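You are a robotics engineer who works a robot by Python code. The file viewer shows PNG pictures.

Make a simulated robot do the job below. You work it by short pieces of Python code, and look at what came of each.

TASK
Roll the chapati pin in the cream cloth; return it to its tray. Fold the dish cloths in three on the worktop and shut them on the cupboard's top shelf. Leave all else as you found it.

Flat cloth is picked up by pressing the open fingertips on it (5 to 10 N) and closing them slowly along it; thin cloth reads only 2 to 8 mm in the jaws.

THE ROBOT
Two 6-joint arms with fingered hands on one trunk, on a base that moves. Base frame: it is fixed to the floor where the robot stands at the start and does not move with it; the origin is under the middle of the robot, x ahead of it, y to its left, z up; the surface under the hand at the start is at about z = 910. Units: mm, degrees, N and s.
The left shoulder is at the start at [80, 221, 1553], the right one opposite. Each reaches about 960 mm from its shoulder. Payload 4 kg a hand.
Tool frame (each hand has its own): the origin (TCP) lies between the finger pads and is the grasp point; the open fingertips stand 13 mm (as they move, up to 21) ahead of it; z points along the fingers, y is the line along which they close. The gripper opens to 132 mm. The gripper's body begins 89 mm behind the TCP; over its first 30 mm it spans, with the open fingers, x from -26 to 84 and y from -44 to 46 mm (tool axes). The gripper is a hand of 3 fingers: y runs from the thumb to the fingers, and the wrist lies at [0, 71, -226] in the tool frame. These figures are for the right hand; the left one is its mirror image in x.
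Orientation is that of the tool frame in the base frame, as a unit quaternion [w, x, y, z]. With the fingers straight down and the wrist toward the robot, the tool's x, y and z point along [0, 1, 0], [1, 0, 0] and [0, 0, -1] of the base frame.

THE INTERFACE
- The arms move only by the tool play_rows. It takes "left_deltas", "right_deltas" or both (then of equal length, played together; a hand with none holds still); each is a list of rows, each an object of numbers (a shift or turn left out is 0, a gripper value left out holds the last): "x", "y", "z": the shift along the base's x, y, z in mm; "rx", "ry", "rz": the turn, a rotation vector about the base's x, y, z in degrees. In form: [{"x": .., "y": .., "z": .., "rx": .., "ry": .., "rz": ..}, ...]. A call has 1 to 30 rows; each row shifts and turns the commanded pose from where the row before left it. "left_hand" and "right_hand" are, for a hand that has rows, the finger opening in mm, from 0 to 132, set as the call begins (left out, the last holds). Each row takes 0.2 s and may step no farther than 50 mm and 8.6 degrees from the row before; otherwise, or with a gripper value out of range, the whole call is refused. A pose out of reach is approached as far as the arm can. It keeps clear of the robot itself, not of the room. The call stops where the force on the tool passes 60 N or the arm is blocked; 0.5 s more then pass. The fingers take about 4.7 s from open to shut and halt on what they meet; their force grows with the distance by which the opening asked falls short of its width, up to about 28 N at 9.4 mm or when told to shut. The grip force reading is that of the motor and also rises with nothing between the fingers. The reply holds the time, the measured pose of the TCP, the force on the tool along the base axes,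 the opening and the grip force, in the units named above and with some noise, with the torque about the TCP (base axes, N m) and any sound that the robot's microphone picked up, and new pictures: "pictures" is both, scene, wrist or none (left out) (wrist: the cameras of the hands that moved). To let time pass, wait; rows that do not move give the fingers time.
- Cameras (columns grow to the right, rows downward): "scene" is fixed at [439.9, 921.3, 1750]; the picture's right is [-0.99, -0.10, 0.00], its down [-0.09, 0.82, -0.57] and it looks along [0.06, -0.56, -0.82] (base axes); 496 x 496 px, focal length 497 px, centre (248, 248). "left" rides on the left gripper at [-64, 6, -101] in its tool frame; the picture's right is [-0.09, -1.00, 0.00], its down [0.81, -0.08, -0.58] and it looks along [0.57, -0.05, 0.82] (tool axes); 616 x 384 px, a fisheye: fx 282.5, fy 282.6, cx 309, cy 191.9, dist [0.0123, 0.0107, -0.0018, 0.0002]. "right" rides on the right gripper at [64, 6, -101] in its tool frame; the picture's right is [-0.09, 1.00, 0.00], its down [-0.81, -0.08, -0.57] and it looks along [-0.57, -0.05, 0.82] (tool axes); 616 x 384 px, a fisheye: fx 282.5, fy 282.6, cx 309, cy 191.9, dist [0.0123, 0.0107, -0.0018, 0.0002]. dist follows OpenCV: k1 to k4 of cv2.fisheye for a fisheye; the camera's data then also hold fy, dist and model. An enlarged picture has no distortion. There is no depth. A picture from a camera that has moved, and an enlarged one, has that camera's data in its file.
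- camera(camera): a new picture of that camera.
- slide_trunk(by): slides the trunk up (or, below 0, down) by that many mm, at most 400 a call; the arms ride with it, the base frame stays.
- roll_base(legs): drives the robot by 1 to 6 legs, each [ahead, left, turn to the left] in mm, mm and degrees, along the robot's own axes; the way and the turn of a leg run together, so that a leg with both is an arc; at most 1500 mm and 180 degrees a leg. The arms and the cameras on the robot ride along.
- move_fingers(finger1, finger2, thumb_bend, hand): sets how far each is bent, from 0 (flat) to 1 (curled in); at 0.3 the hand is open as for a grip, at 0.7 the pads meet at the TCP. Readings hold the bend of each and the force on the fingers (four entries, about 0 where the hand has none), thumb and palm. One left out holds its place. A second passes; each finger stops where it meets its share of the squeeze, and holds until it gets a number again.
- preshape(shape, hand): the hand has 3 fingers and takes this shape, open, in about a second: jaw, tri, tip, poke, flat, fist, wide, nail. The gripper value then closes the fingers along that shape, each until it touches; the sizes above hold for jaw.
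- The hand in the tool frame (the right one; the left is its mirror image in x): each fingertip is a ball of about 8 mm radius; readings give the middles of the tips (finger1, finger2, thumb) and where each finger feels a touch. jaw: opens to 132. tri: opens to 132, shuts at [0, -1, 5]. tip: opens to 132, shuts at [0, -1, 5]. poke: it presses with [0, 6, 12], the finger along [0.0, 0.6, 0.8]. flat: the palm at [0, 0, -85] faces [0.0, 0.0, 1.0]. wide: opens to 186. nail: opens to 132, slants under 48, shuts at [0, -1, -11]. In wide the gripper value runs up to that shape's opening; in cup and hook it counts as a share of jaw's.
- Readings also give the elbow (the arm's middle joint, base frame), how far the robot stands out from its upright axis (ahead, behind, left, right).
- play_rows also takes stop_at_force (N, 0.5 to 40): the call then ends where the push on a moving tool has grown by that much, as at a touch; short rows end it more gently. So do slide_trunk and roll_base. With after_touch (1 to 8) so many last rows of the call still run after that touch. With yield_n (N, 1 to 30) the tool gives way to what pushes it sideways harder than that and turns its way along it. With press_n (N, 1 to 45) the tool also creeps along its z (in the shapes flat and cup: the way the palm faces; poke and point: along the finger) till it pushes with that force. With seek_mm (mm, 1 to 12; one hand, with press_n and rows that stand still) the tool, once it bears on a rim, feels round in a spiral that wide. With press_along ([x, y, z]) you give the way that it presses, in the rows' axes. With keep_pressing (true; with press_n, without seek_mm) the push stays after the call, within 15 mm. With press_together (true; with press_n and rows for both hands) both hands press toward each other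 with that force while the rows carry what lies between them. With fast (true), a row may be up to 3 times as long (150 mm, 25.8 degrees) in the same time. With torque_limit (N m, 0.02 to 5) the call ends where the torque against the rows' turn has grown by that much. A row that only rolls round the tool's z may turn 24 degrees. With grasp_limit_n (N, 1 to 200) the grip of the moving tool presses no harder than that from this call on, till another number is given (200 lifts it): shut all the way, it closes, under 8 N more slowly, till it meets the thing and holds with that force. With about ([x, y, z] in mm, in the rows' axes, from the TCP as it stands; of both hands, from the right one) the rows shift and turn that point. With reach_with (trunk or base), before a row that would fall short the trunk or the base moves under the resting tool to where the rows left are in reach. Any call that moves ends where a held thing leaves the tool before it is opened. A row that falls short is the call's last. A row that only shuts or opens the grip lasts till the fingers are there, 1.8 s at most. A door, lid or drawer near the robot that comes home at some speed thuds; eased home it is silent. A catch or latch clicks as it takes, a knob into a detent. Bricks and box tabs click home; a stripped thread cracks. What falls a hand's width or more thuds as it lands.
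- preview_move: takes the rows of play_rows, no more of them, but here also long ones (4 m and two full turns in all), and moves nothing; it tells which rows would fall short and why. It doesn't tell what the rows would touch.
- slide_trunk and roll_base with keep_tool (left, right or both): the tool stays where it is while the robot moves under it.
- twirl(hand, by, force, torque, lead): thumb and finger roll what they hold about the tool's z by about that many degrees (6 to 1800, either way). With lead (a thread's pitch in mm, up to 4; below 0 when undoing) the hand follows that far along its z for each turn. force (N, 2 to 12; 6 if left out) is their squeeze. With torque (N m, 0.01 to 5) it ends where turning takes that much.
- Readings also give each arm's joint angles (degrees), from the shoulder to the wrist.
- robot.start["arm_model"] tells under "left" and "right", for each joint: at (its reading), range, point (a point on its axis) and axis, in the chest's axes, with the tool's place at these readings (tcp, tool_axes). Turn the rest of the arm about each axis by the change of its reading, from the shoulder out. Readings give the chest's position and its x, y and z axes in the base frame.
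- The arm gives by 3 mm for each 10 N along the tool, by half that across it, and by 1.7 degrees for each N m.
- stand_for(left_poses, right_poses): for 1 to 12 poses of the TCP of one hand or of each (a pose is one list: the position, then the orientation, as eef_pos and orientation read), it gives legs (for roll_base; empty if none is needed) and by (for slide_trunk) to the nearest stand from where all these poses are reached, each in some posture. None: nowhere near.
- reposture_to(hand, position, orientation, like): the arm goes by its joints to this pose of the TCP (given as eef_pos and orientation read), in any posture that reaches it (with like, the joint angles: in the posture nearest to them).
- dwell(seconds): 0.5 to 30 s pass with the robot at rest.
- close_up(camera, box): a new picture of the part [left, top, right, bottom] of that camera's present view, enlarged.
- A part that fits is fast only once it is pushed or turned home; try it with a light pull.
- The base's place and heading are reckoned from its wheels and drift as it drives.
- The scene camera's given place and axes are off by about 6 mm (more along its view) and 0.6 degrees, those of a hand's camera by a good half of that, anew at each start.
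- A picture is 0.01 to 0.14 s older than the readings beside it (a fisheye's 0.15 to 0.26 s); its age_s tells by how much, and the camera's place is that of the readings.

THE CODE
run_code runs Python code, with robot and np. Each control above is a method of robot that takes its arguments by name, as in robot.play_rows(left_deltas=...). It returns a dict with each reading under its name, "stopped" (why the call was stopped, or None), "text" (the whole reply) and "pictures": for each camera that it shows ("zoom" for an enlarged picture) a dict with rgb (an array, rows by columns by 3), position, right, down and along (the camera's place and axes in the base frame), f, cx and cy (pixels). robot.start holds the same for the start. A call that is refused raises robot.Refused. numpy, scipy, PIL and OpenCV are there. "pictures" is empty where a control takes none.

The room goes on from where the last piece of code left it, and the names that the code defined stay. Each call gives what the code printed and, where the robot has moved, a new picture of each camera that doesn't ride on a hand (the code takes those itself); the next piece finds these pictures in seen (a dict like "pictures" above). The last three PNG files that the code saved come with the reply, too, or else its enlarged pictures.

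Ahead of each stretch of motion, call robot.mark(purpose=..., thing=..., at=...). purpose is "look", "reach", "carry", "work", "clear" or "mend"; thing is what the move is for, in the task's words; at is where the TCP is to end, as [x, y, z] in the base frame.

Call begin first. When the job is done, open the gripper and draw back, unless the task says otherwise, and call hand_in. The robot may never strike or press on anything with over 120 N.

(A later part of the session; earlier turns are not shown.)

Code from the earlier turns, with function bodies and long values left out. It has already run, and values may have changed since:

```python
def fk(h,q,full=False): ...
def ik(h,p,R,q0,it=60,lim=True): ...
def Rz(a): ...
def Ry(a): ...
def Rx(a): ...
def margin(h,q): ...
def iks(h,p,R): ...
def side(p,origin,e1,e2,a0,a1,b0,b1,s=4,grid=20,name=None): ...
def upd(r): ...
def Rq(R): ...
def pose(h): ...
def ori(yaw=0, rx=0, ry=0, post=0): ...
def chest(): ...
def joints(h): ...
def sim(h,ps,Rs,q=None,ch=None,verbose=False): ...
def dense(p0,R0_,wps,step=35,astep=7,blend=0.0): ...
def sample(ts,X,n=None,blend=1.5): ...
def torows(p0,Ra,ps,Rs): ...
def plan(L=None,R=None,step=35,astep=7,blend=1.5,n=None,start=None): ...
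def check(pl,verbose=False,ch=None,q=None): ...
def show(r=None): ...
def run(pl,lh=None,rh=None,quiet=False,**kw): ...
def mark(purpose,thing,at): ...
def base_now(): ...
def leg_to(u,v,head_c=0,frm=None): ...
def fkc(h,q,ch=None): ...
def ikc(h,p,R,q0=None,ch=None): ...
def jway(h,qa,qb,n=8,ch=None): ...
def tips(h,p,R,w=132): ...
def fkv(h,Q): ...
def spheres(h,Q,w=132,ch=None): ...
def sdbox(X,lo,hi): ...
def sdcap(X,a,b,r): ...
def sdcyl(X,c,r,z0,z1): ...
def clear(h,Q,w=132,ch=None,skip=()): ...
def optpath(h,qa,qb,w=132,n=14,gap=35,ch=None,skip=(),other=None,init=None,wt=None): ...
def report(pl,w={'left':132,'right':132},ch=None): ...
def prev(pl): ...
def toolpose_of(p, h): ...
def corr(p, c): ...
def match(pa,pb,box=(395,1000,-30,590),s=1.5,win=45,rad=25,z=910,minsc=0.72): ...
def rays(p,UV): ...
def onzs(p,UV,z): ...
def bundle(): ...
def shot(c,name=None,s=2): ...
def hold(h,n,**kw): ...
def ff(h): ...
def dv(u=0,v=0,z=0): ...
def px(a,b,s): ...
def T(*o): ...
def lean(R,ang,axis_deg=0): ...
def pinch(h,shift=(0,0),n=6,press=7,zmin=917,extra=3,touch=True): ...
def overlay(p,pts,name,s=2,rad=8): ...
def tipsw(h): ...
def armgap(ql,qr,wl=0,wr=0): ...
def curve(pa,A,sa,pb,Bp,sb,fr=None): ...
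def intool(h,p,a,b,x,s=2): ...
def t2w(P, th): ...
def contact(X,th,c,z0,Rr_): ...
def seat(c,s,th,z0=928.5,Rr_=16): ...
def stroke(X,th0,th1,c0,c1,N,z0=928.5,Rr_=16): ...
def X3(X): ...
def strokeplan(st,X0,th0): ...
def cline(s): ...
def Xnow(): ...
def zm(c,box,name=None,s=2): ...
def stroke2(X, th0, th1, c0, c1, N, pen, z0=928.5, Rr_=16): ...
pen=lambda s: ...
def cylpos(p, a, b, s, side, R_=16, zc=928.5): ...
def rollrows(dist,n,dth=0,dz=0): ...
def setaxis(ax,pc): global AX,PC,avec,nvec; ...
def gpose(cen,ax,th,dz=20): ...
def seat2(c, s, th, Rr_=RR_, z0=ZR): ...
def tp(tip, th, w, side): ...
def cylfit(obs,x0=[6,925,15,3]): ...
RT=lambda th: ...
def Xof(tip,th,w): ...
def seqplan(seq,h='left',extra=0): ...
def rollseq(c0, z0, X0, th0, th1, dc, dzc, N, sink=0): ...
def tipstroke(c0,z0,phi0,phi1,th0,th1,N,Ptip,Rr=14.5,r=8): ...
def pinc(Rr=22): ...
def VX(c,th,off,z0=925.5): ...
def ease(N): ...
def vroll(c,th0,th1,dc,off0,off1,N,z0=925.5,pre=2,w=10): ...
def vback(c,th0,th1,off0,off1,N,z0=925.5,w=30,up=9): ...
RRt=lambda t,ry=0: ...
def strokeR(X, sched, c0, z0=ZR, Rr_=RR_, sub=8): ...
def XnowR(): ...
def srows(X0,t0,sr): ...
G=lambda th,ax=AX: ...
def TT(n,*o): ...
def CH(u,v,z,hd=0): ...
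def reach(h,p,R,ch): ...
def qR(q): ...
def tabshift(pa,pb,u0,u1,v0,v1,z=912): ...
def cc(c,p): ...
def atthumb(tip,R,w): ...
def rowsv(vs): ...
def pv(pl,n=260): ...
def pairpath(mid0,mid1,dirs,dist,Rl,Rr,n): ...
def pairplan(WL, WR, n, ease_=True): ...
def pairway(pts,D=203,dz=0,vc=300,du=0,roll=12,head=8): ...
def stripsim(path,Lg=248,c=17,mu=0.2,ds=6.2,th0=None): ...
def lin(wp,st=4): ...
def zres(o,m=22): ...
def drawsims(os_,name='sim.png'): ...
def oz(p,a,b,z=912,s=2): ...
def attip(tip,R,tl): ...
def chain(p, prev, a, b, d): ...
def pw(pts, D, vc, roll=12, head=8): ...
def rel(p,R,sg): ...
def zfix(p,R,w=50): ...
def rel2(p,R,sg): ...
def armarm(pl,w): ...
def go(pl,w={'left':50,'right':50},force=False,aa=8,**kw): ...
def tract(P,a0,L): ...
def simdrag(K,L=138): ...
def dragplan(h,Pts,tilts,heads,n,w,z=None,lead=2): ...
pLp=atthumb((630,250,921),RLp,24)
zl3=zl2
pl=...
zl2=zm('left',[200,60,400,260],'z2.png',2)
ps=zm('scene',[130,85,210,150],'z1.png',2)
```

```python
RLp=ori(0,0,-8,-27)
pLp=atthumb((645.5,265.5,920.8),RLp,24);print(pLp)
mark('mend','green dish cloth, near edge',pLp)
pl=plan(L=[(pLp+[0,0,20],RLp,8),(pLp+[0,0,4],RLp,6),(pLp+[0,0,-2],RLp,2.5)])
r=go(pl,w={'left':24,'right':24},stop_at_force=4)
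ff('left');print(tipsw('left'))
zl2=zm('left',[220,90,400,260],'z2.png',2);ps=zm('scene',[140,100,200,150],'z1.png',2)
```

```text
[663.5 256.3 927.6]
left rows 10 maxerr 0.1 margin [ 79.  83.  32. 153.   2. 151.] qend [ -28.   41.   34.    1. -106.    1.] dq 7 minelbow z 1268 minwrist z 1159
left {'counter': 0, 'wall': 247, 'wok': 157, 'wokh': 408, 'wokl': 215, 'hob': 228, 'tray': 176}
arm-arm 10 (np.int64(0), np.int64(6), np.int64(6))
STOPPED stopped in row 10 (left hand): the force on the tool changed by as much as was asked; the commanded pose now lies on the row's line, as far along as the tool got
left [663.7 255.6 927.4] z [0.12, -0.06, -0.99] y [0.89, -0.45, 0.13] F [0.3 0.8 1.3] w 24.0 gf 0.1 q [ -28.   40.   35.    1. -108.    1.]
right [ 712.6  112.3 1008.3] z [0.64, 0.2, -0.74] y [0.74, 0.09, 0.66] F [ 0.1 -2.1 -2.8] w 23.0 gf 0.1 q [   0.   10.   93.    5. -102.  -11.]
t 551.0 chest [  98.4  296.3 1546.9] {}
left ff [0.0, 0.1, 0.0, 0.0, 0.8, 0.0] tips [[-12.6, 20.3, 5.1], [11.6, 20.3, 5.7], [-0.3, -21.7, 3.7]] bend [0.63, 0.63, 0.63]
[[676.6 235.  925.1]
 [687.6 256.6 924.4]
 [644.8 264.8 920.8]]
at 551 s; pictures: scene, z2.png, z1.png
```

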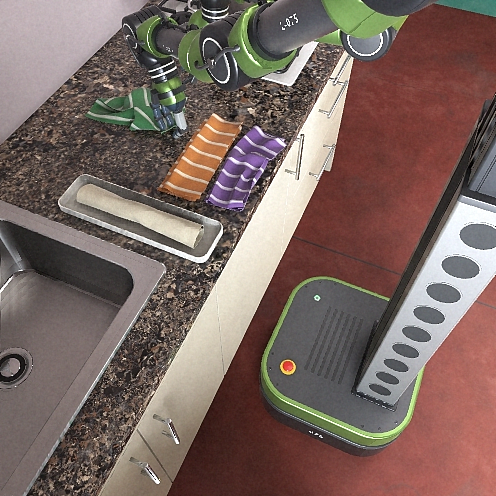

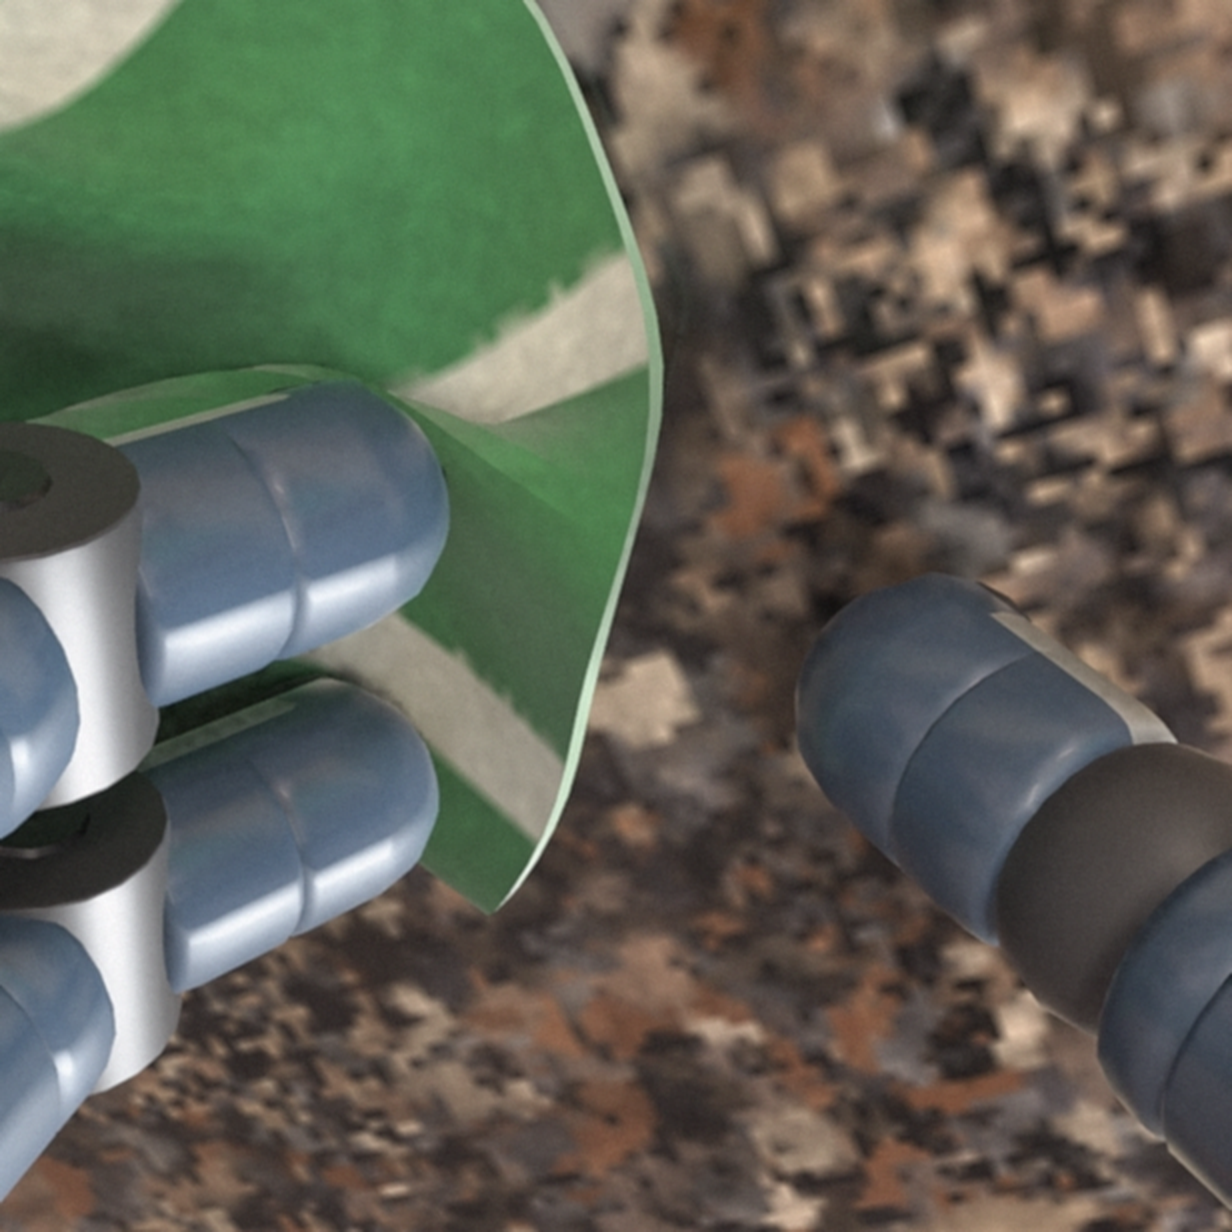

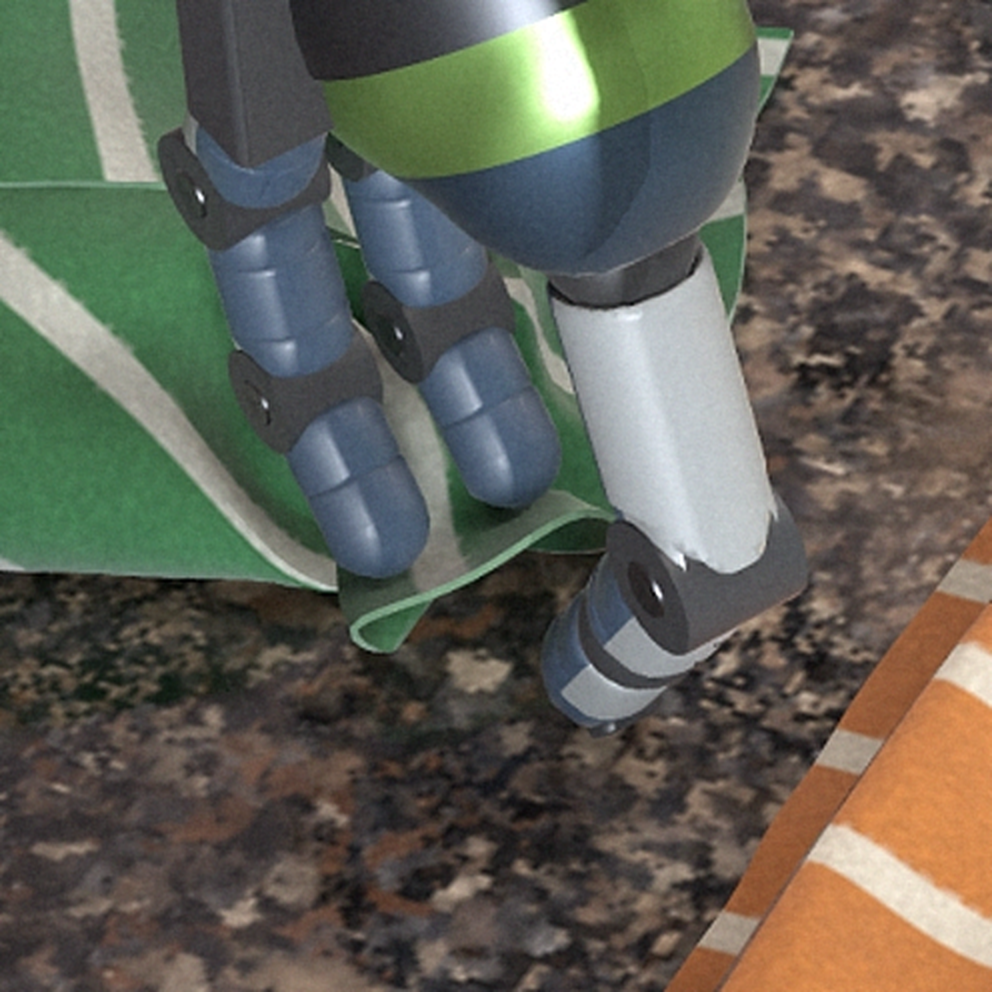

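```python
r=upd(robot.play_rows(left_deltas=rowsv([(0,-0.7,0.3)]*3+[(0,0,0)]*4),left_hand=0))
show(r);ff('left');print(tipsw('left'))
zl2=zm('left',[220,90,400,260],'z2.png',2);ps=zm('scene',[140,100,200,150],'z1.png',2)
```

```text
left [664.2 254.  929. ] z [0.12, -0.06, -0.99] y [0.89, -0.45, 0.13] F [-0.1  0.8  1.5] w 0.0 gf 28.4 q [ -28.   40.   35.    1. -108.    2.]
right [ 712.   112.3 1008.4] z [0.64, 0.2, -0.74] y [0.74, 0.09, 0.66] F [ 0.2 -2.  -2.8] w 23.0 gf 0.0 q [   0.   10.   93.    5. -102.  -11.]
t 553.3 chest [  97.9  296.4 1547. ] {}
left ff [0.1, 0.1, 0.0, 0.1, 0.1, 0.0] tips [[-11.6, 4.0, 4.9], [11.7, 2.6, 6.1], [-0.2, -4.1, 3.2]] bend [0.72, 0.72, 0.7]
[[663.1 241.5 924.7]
 [672.5 262.9 923.3]
 [660.9 255.4 925.3]]
at 553 s; pictures: scene, z2.png, z1.png
```

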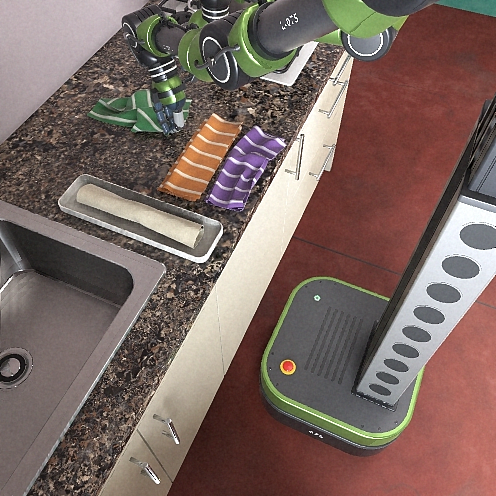

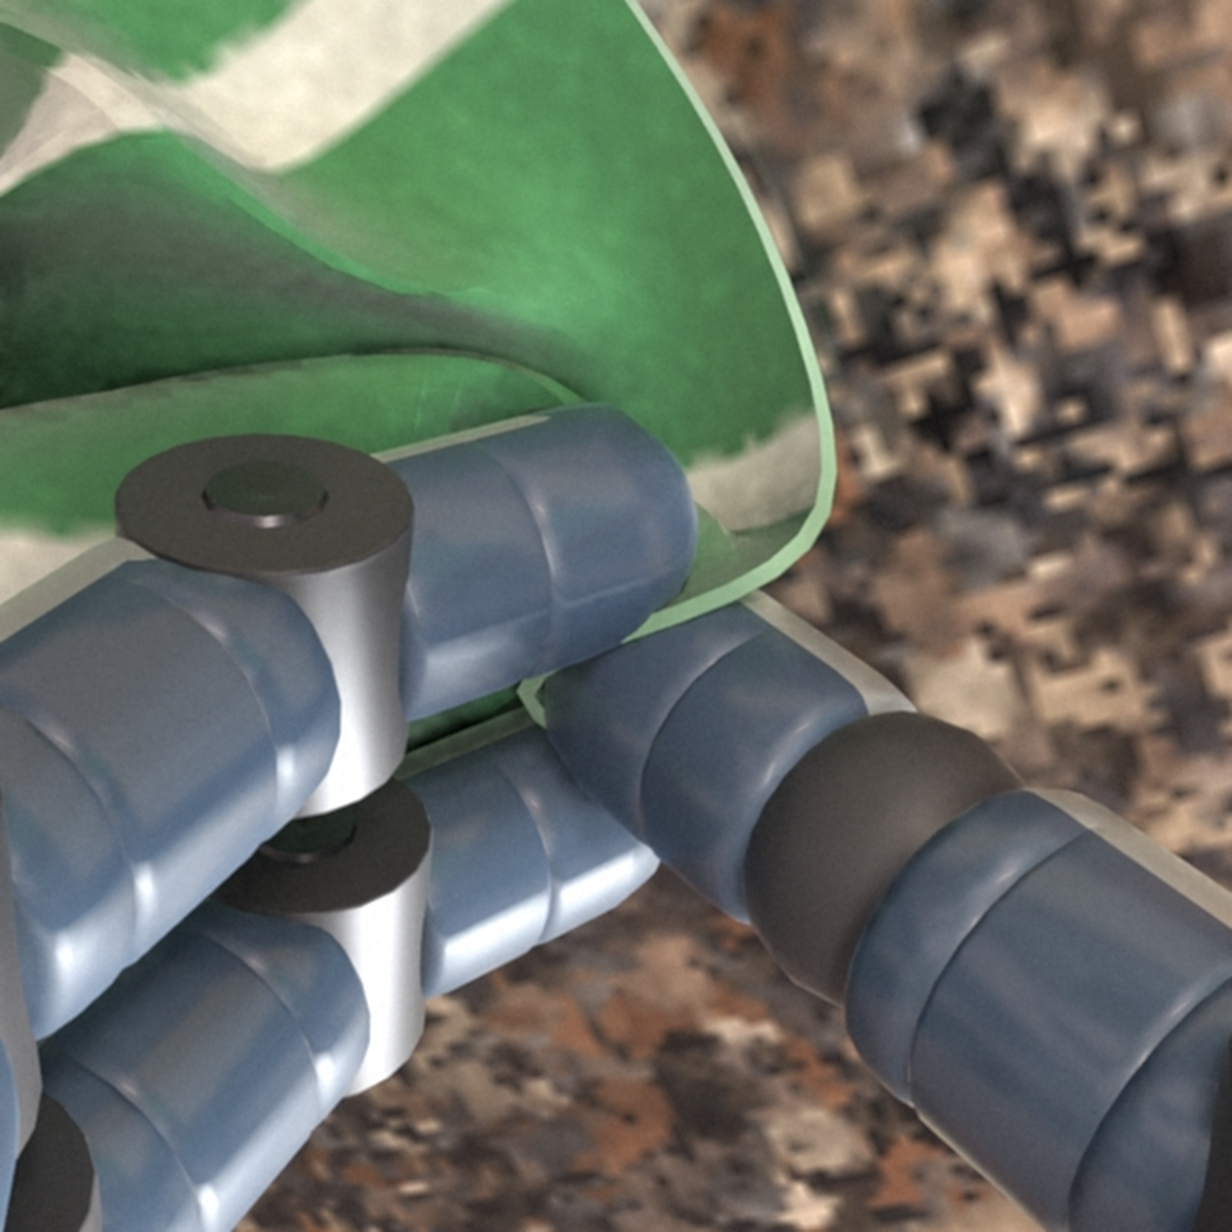

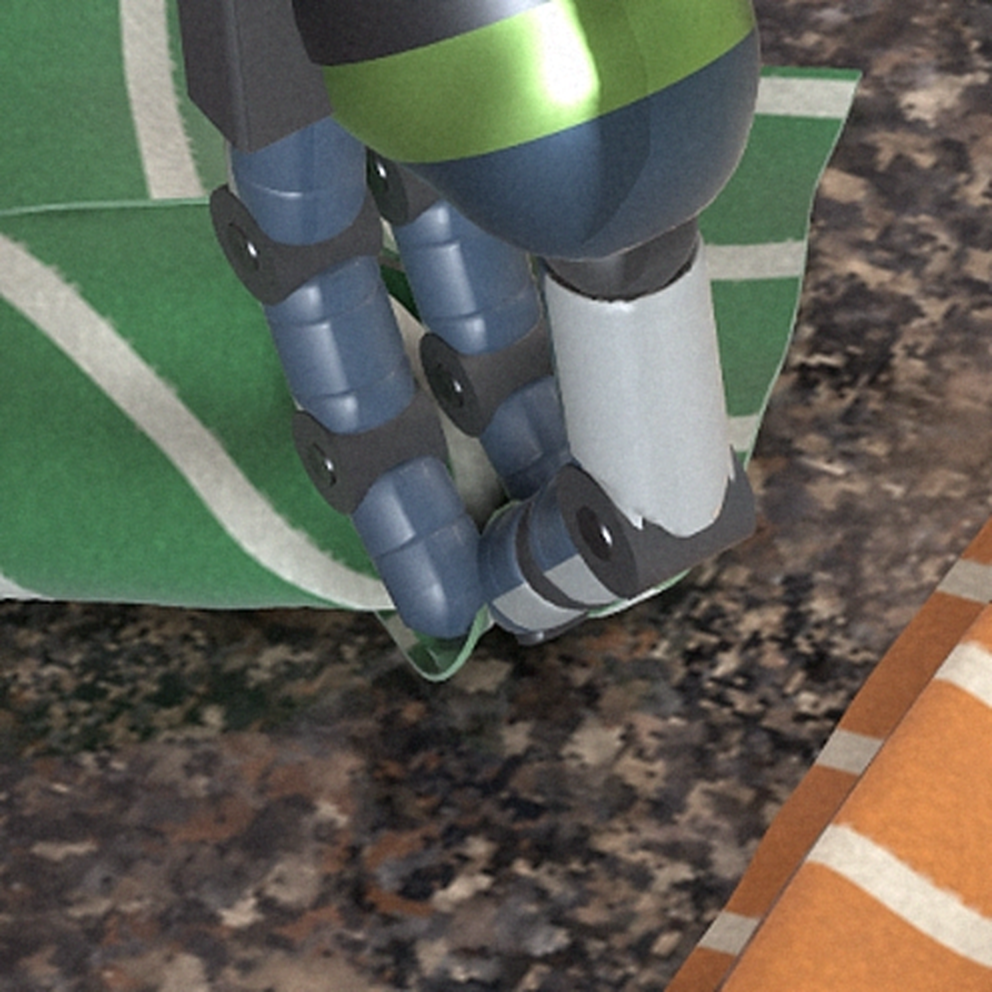

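```python
p,R=pose('left')
tgt=np.array([715,325,1065.])
mark('work','green dish cloth: lift the near edge',tgt)
pl=plan(L=[(p+[0,4,16],ori(2,0,-15,-27),12),(np.array([684,285,995.]),ori(8,0,-34,-24),24),(tgt,ori(12,0,-52,-20),24)],
        R=[(np.array([690,118,1008.]),ori(-9,0,-42,19),6),(np.array([655,150,992.]),ori(-10,0,-44,22),10)])
r=go(pl,w={'left':0,'right':24})
pr=shot('right','r.png',2);pl_=shot('left','l.png',2);ps=zm('scene',[70,40,210,170],'z1.png',2)
```

```text
left rows 11 maxerr 0.2 margin [ 79.  76.  36. 156.   4. 165.] qend [-17.  10.  99.   8. -96.   7.] dq 12 minelbow z 1185 minwrist z 1166
right rows 11 maxerr 0.1 margin [103.  67.  47. 157.  12. 161.] qend [ -4.   1. 100.   7. -99. -10.] dq 1 minelbow z 1173 minwrist z 1203
left {'counter': 7, 'wall': 250, 'wok': 168, 'wokh': 416, 'wokl': 219, 'hob': 234, 'tray': 165}
right {'counter': 56, 'wall': 278, 'wok': 41, 'wokh': 246, 'wokl': 120, 'hob': 138, 'tray': 290}
arm-arm 28 (np.int64(2), np.int64(6), np.int64(6))
left [ 714.2  325.4 1064.7] z [0.74, -0.27, -0.61] y [0.63, -0.01, 0.77] F [-1.  -2.1 -2.7] w 0.0 gf 28.0 q [-18.  10.  99.   8. -96.   8.]
right [655.2 150.4 992. ] z [0.64, 0.26, -0.72] y [0.72, 0.1, 0.68] F [ 0.5 -2.2 -2.6] w 23.0 gf 0.1 q [ -3.   1. 101.   8. -99. -10.]
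t 556.1 chest [  97.3  297.  1546.9] {}
at 559 s; pictures: scene, r.png, l.png, z1.png
```

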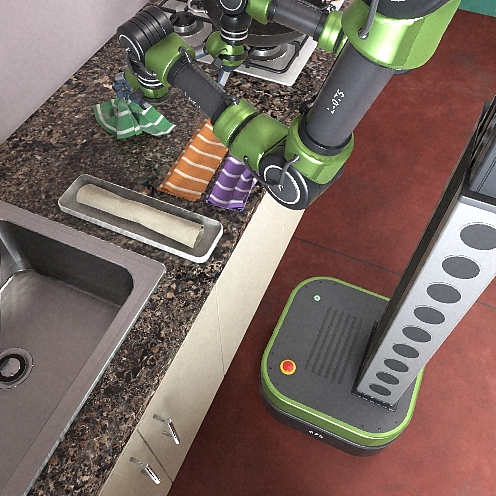

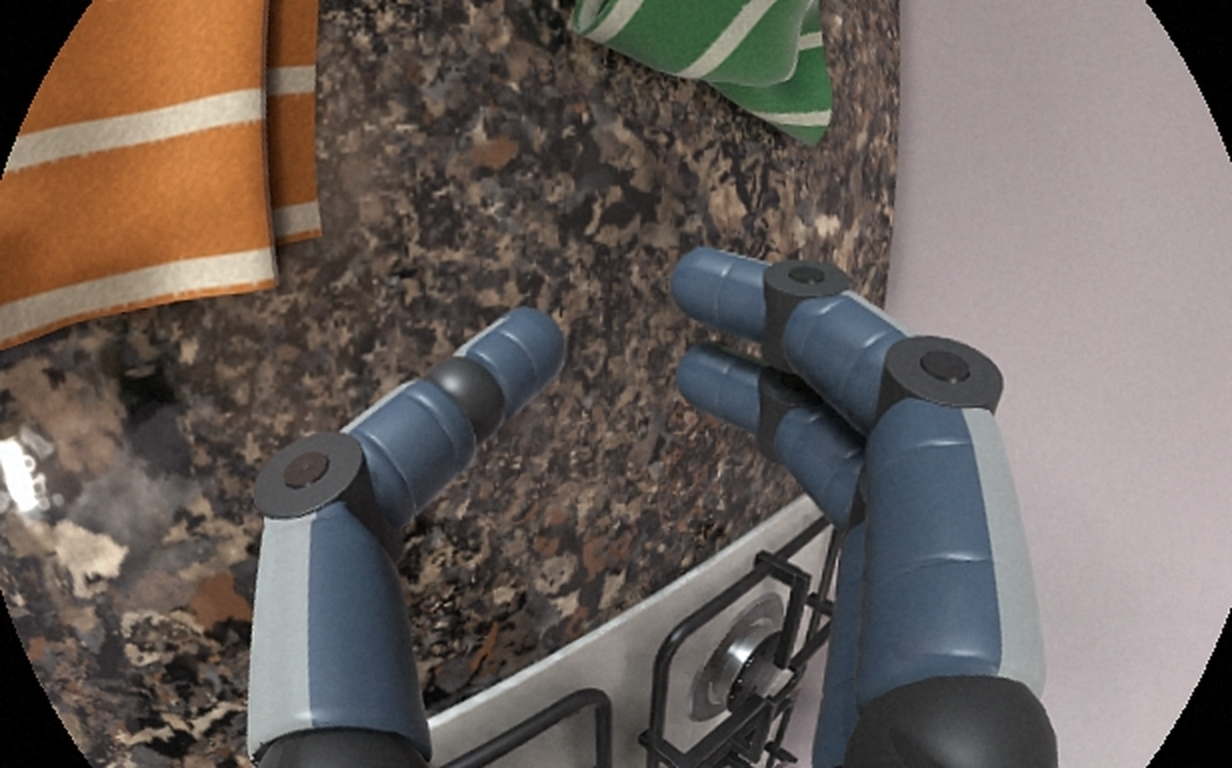

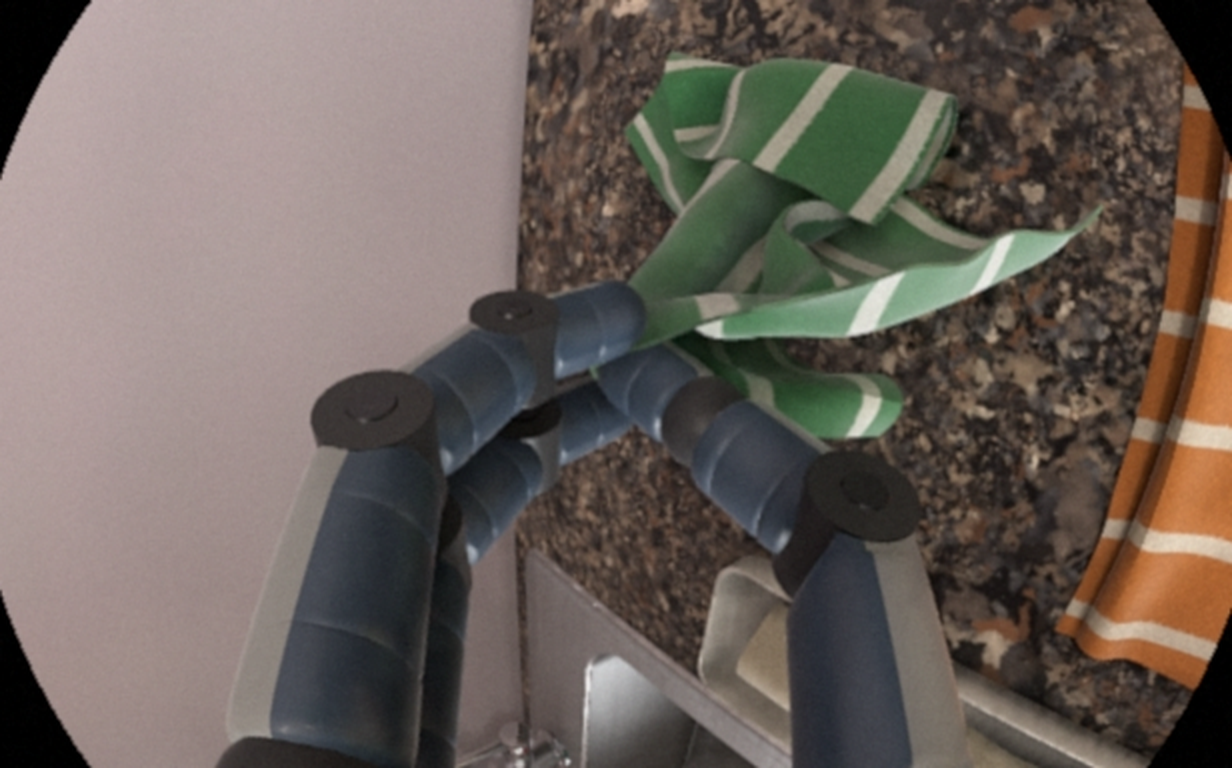

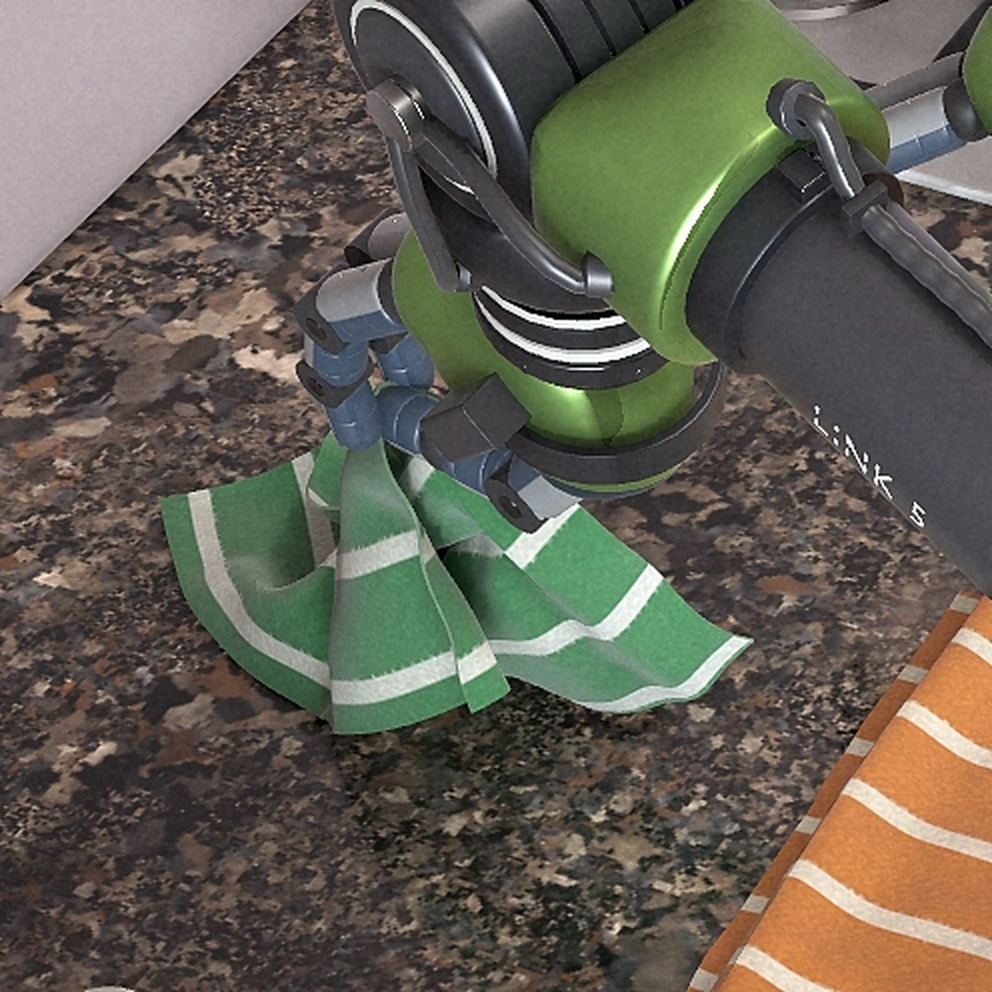

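```python
Hh=TT('H',(ps,753,642,2),(pl_,1102,207,2))
S6=TT('S6',(ps,657,572,2),(pl_,977,291,2))
S5=TT('S5',(ps,572,510,2),(pl_,860,335,2))
TT('side',(ps,700,695,2),(pl_,1060,235,2))
TT('Ecurl',(ps,335,733,2),(pl_,850,437,2))
TT('G',(ps,162,500,2),(pl_,670,53,2))
zl2=zm('left',[300,60,580,240],'z2.png',2)
```

```text
H [636.5 268.7 957.1] [0.2 0.2]
S6 [ 656.1  296.  1001.3] [5.2 5.2]
S5 [ 672.6  309.  1030.9] [4.4 4.4]
side [651.1 279.3 937.7] [1.8 1.8]
Ecurl [716.7 367.2 962.1] [13.7 13.7]
G [972.  163.5 812.7] [8.9 8.9]
at 562 s; pictures: z2.png
```

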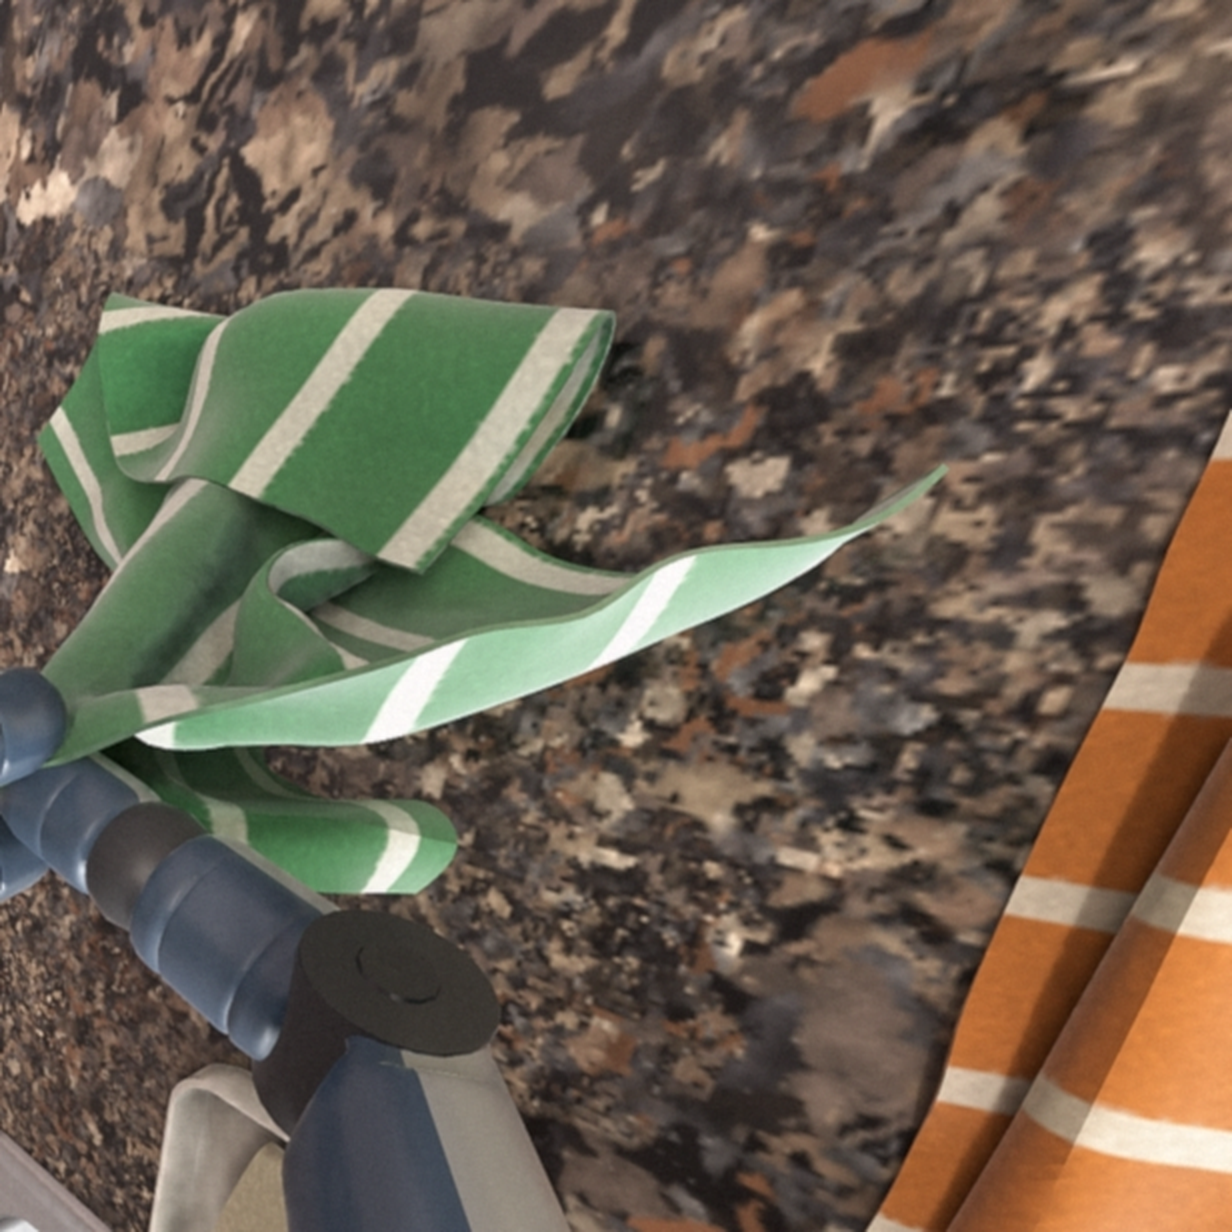

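```python
ps=zm('scene',[130,100,190,150],'z1.png',2)
S6=TT('S6',(pl_,1003,238,2),(zl2,675,560,2)) if 0 else None
ps0=zm('scene',[70,40,210,170],None,2)
S6=TT('S6',(ps0,657,572,2),(zl2,675,558,2))
S5=TT('S5',(ps0,572,510,2),(zl2,447,643,2))
Hh=TT('H',(ps0,753,641,2),(zl2,945,467,2))
Sd=TT('side',(ps0,702,694,2),(zl2,835,548,2))
e=(S6-Hh)/np.linalg.norm(S6-Hh);s=(Sd-Hh);s-=e*(s@e);s/=np.linalg.norm(s);n=np.cross(s,e);print('edge',e.round(2),'side',s.round(2),'n',n.round(2))
Rg=np.stack([e,np.cross(s,e),s],1);print(np.linalg.det(Rg).round(2),Rg.round(2))
g=Hh+e*16+s*8;print(g)
for yw,tl,hd in((-88,45,36),(-75,45,36),(-60,45,45),(-88,55,30),(-60,55,36),(-45,45,45)):
    R=ori(yw,0,-tl,hd);print('--',yw,tl,hd,'x',R[:,0].round(2),'y',R[:,1].round(2),'z',R[:,2].round(2))
    p=g-R[:,2]*4
    pl=plan(R=[(p-R[:,2]*40,R,25),(p,R,15)]);check(pl);report(pl,{'left':0,'right':30})
```

```text
S6 [659.2 283.1 989.1] [0.1 0.1]
S5 [ 676.9  297.3 1018.1] [0.1 0.1]
H [637.2 267.6 956.3] [0.2 0.2]
side [648.9 280.  939.6] [2.6 2.6]
edge [0.5 0.4 0.8] side [ 0.5  0.6 -0.6] n [ 0.7 -0.8 -0.1]
1.0 [[ 0.5  0.7  0.5]
 [ 0.4 -0.8  0.6]
 [ 0.8 -0.1 -0.6]]
[649.8 277.9 963.7]
-- -88 45 36 x [0.6 0.4 0.7] y [ 0.6 -0.8  0. ] z [ 0.6  0.4 -0.7]
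right rows 14 maxerr 0.2 margin [ 99.  64.  47. 108.  14. 133.] qend [ -8.   2.  87.  56. -80.  37.] dq 6 minelbow z 1171 minwrist z 1128
right {'counter': 36, 'wall': 332, 'wok': 62, 'wokh': 263, 'wokl': 177, 'hob': 153, 'tray': 159}
arm-arm 17 (np.int64(10), np.int64(6), np.int64(6))
-- -75 45 36 x [0.4 0.6 0.7] y [ 0.7 -0.7  0.2] z [ 0.6  0.4 -0.7]
right rows 13 maxerr 0.2 margin [ 98.  65.  47. 116.  14. 140.] qend [ -9.   3.  87.  48. -85.  30.] dq 5 minelbow z 1171 minwrist z 1139
right {'counter': 39, 'wall': 332, 'wok': 66, 'wokh': 265, 'wokl': 178, 'hob': 154, 'tray': 161}
arm-arm 12 (np.int64(9), np.int64(6), np.int64(6))
-- -60 45 45 x [0.1 0.8 0.6] y [ 0.9 -0.4  0.3] z [ 0.5  0.5 -0.7]
right rows 10 maxerr 0.2 margin [ 98.  67.  47. 124.  12. 158.] qend [ -9.   7.  84.  40. -96.  12.] dq 6 minelbow z 1173 minwrist z 1151
right {'counter': 36, 'wall': 332, 'wok': 67, 'wokh': 266, 'wokl': 171, 'hob': 155, 'tray': 167}
arm-arm 18 (np.int64(6), np.int64(6), np.int64(6))
-- -88 55 30 x [0.5 0.3 0.8] y [ 0.5 -0.9  0. ] z [ 0.7  0.4 -0.6]
right rows 15 maxerr 0.1 margin [ 99.  58.  47. 101.  16. 142.] qend [ -8.  -3.  87.  63. -68.  28.] dq 5 minelbow z 1170 minwrist z 1097
right {'counter': 34, 'wall': 332, 'wok': 53, 'wokh': 242, 'wokl': 177, 'hob': 140, 'tray': 157}
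arm-arm 35 (np.int64(13), np.int64(6), np.int64(6))
-- -60 55 36 x [0.1 0.7 0.7] y [ 0.7 -0.5  0.4] z [ 0.7  0.5 -0.6]
right rows 11 maxerr 0.2 margin [ 99.  62.  47. 119.  16. 160.] qend [ -8.   0.  88.  45. -81.  11.] dq 6 minelbow z 1170 minwrist z 1124
right {'counter': 35, 'wall': 332, 'wok': 65, 'wokh': 259, 'wokl': 179, 'hob': 153, 'tray': 163}
arm-arm 37 (np.int64(9), np.int64(6), np.int64(6))
-- -45 45 45 x [-0.1  0.8  0.5] y [ 0.8 -0.1  0.5] z [ 0.5  0.5 -0.7]
right rows 9 maxerr 0.2 margin [ 96.  67.  47. 134.  12. 163.] qend [-11.   7.  86.  30. -97.   2.] dq 5 minelbow z 1173 minwrist z 1161
right {'counter': 33, 'wall': 332, 'wok': 68, 'wokh': 266, 'wokl': 181, 'hob': 155, 'tray': 172}
arm-arm 28 (np.int64(5), np.int64(6), np.int64(6))
at 566 s; pictures: z1.png
```

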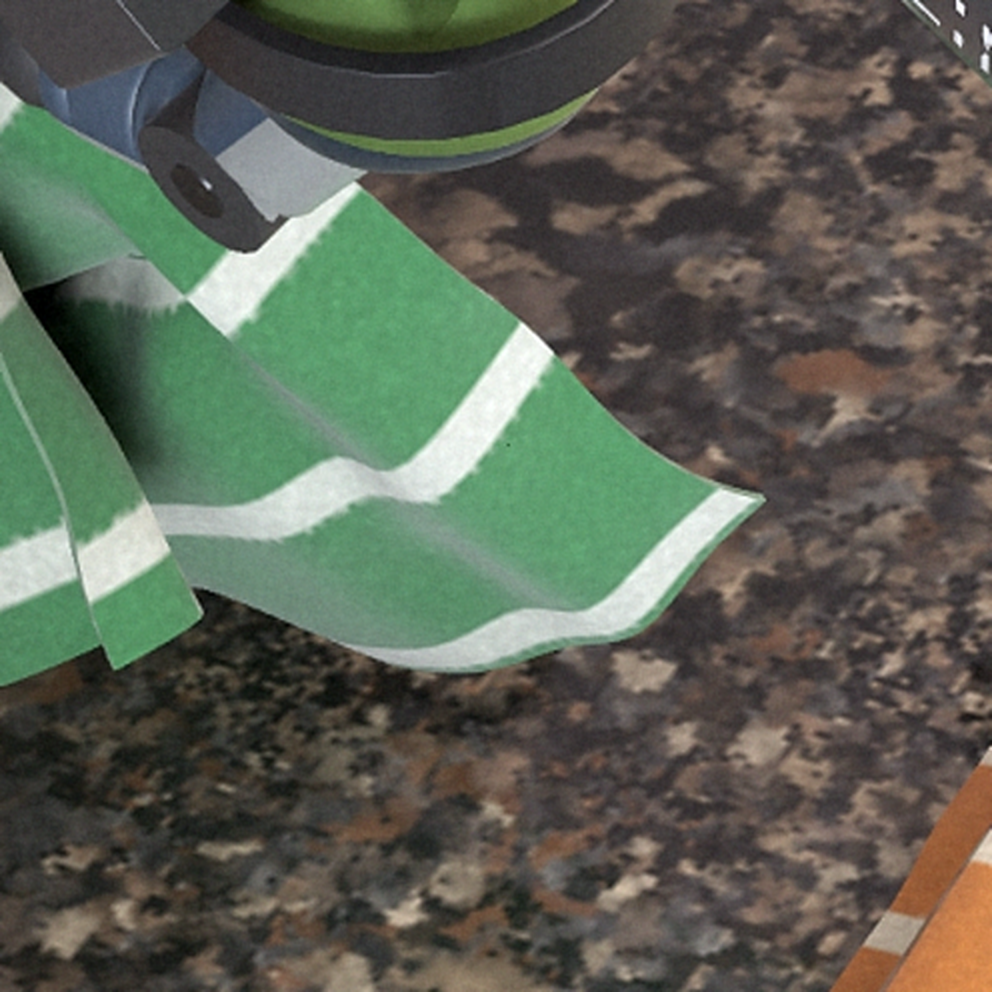

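```python
RG=ori(-78,0,-53,37);g=Hh+e*17+s*9;pG=g-RG[:,2]*4
print(RG.round(2),pG)
mark('reach','green dish cloth, near right corner',pG)
pl=plan(R=[(np.array([618,200,1003.]),ori(-48,0,-49,30),22),(pG-RG[:,2]*48,RG,18),(pG-RG[:,2]*28,RG,10)],astep=8)
r=go(pl,w={'left':0,'right':26},rh=26)
print(tipsw('right'))
zr2=zm('right',[220,80,400,260],'z1.png',2);zl2=zm('left',[380,40,616,240],'z2.png',2)
```

```text
[[ 0.3  0.7  0.6]
 [ 0.5 -0.7  0.5]
 [ 0.8  0.2 -0.6]] [648.3 276.9 966.2]
right rows 11 maxerr 0.2 margin [102.  61.  44. 109.  15. 149.] qend [ -5.  -2.  92.  55. -83.  23.] dq 6 minelbow z 1170 minwrist z 1131
right {'counter': 55, 'wall': 335, 'wok': 50, 'wokh': 243, 'wokl': 179, 'hob': 149, 'tray': 177}
arm-arm 31 (np.int64(10), np.int64(6), np.int64(6))
left [ 714.3  325.5 1065. ] z [0.74, -0.27, -0.61] y [0.63, -0.01, 0.77] F [-0.6 -1.8 -2.5] w 0.0 gf 28.2 q [-18.  10. 100.   8. -96.   8.]
right [630.3 263.  983.5] z [0.64, 0.48, -0.6] y [0.69, -0.7, 0.17] F [ 3.8  0.3 -6.4] w 25.2 gf 0.1 q [ -5.  -3.  93.  55. -84.  22.]
t 569.7 chest [  97.3  297.1 1546.9] {}
[[652.1 256.8 993.8]
 [644.1 244.1 974.7]
 [617.5 280.2 977.9]]
at 572 s; pictures: scene, z1.png, z2.png
```

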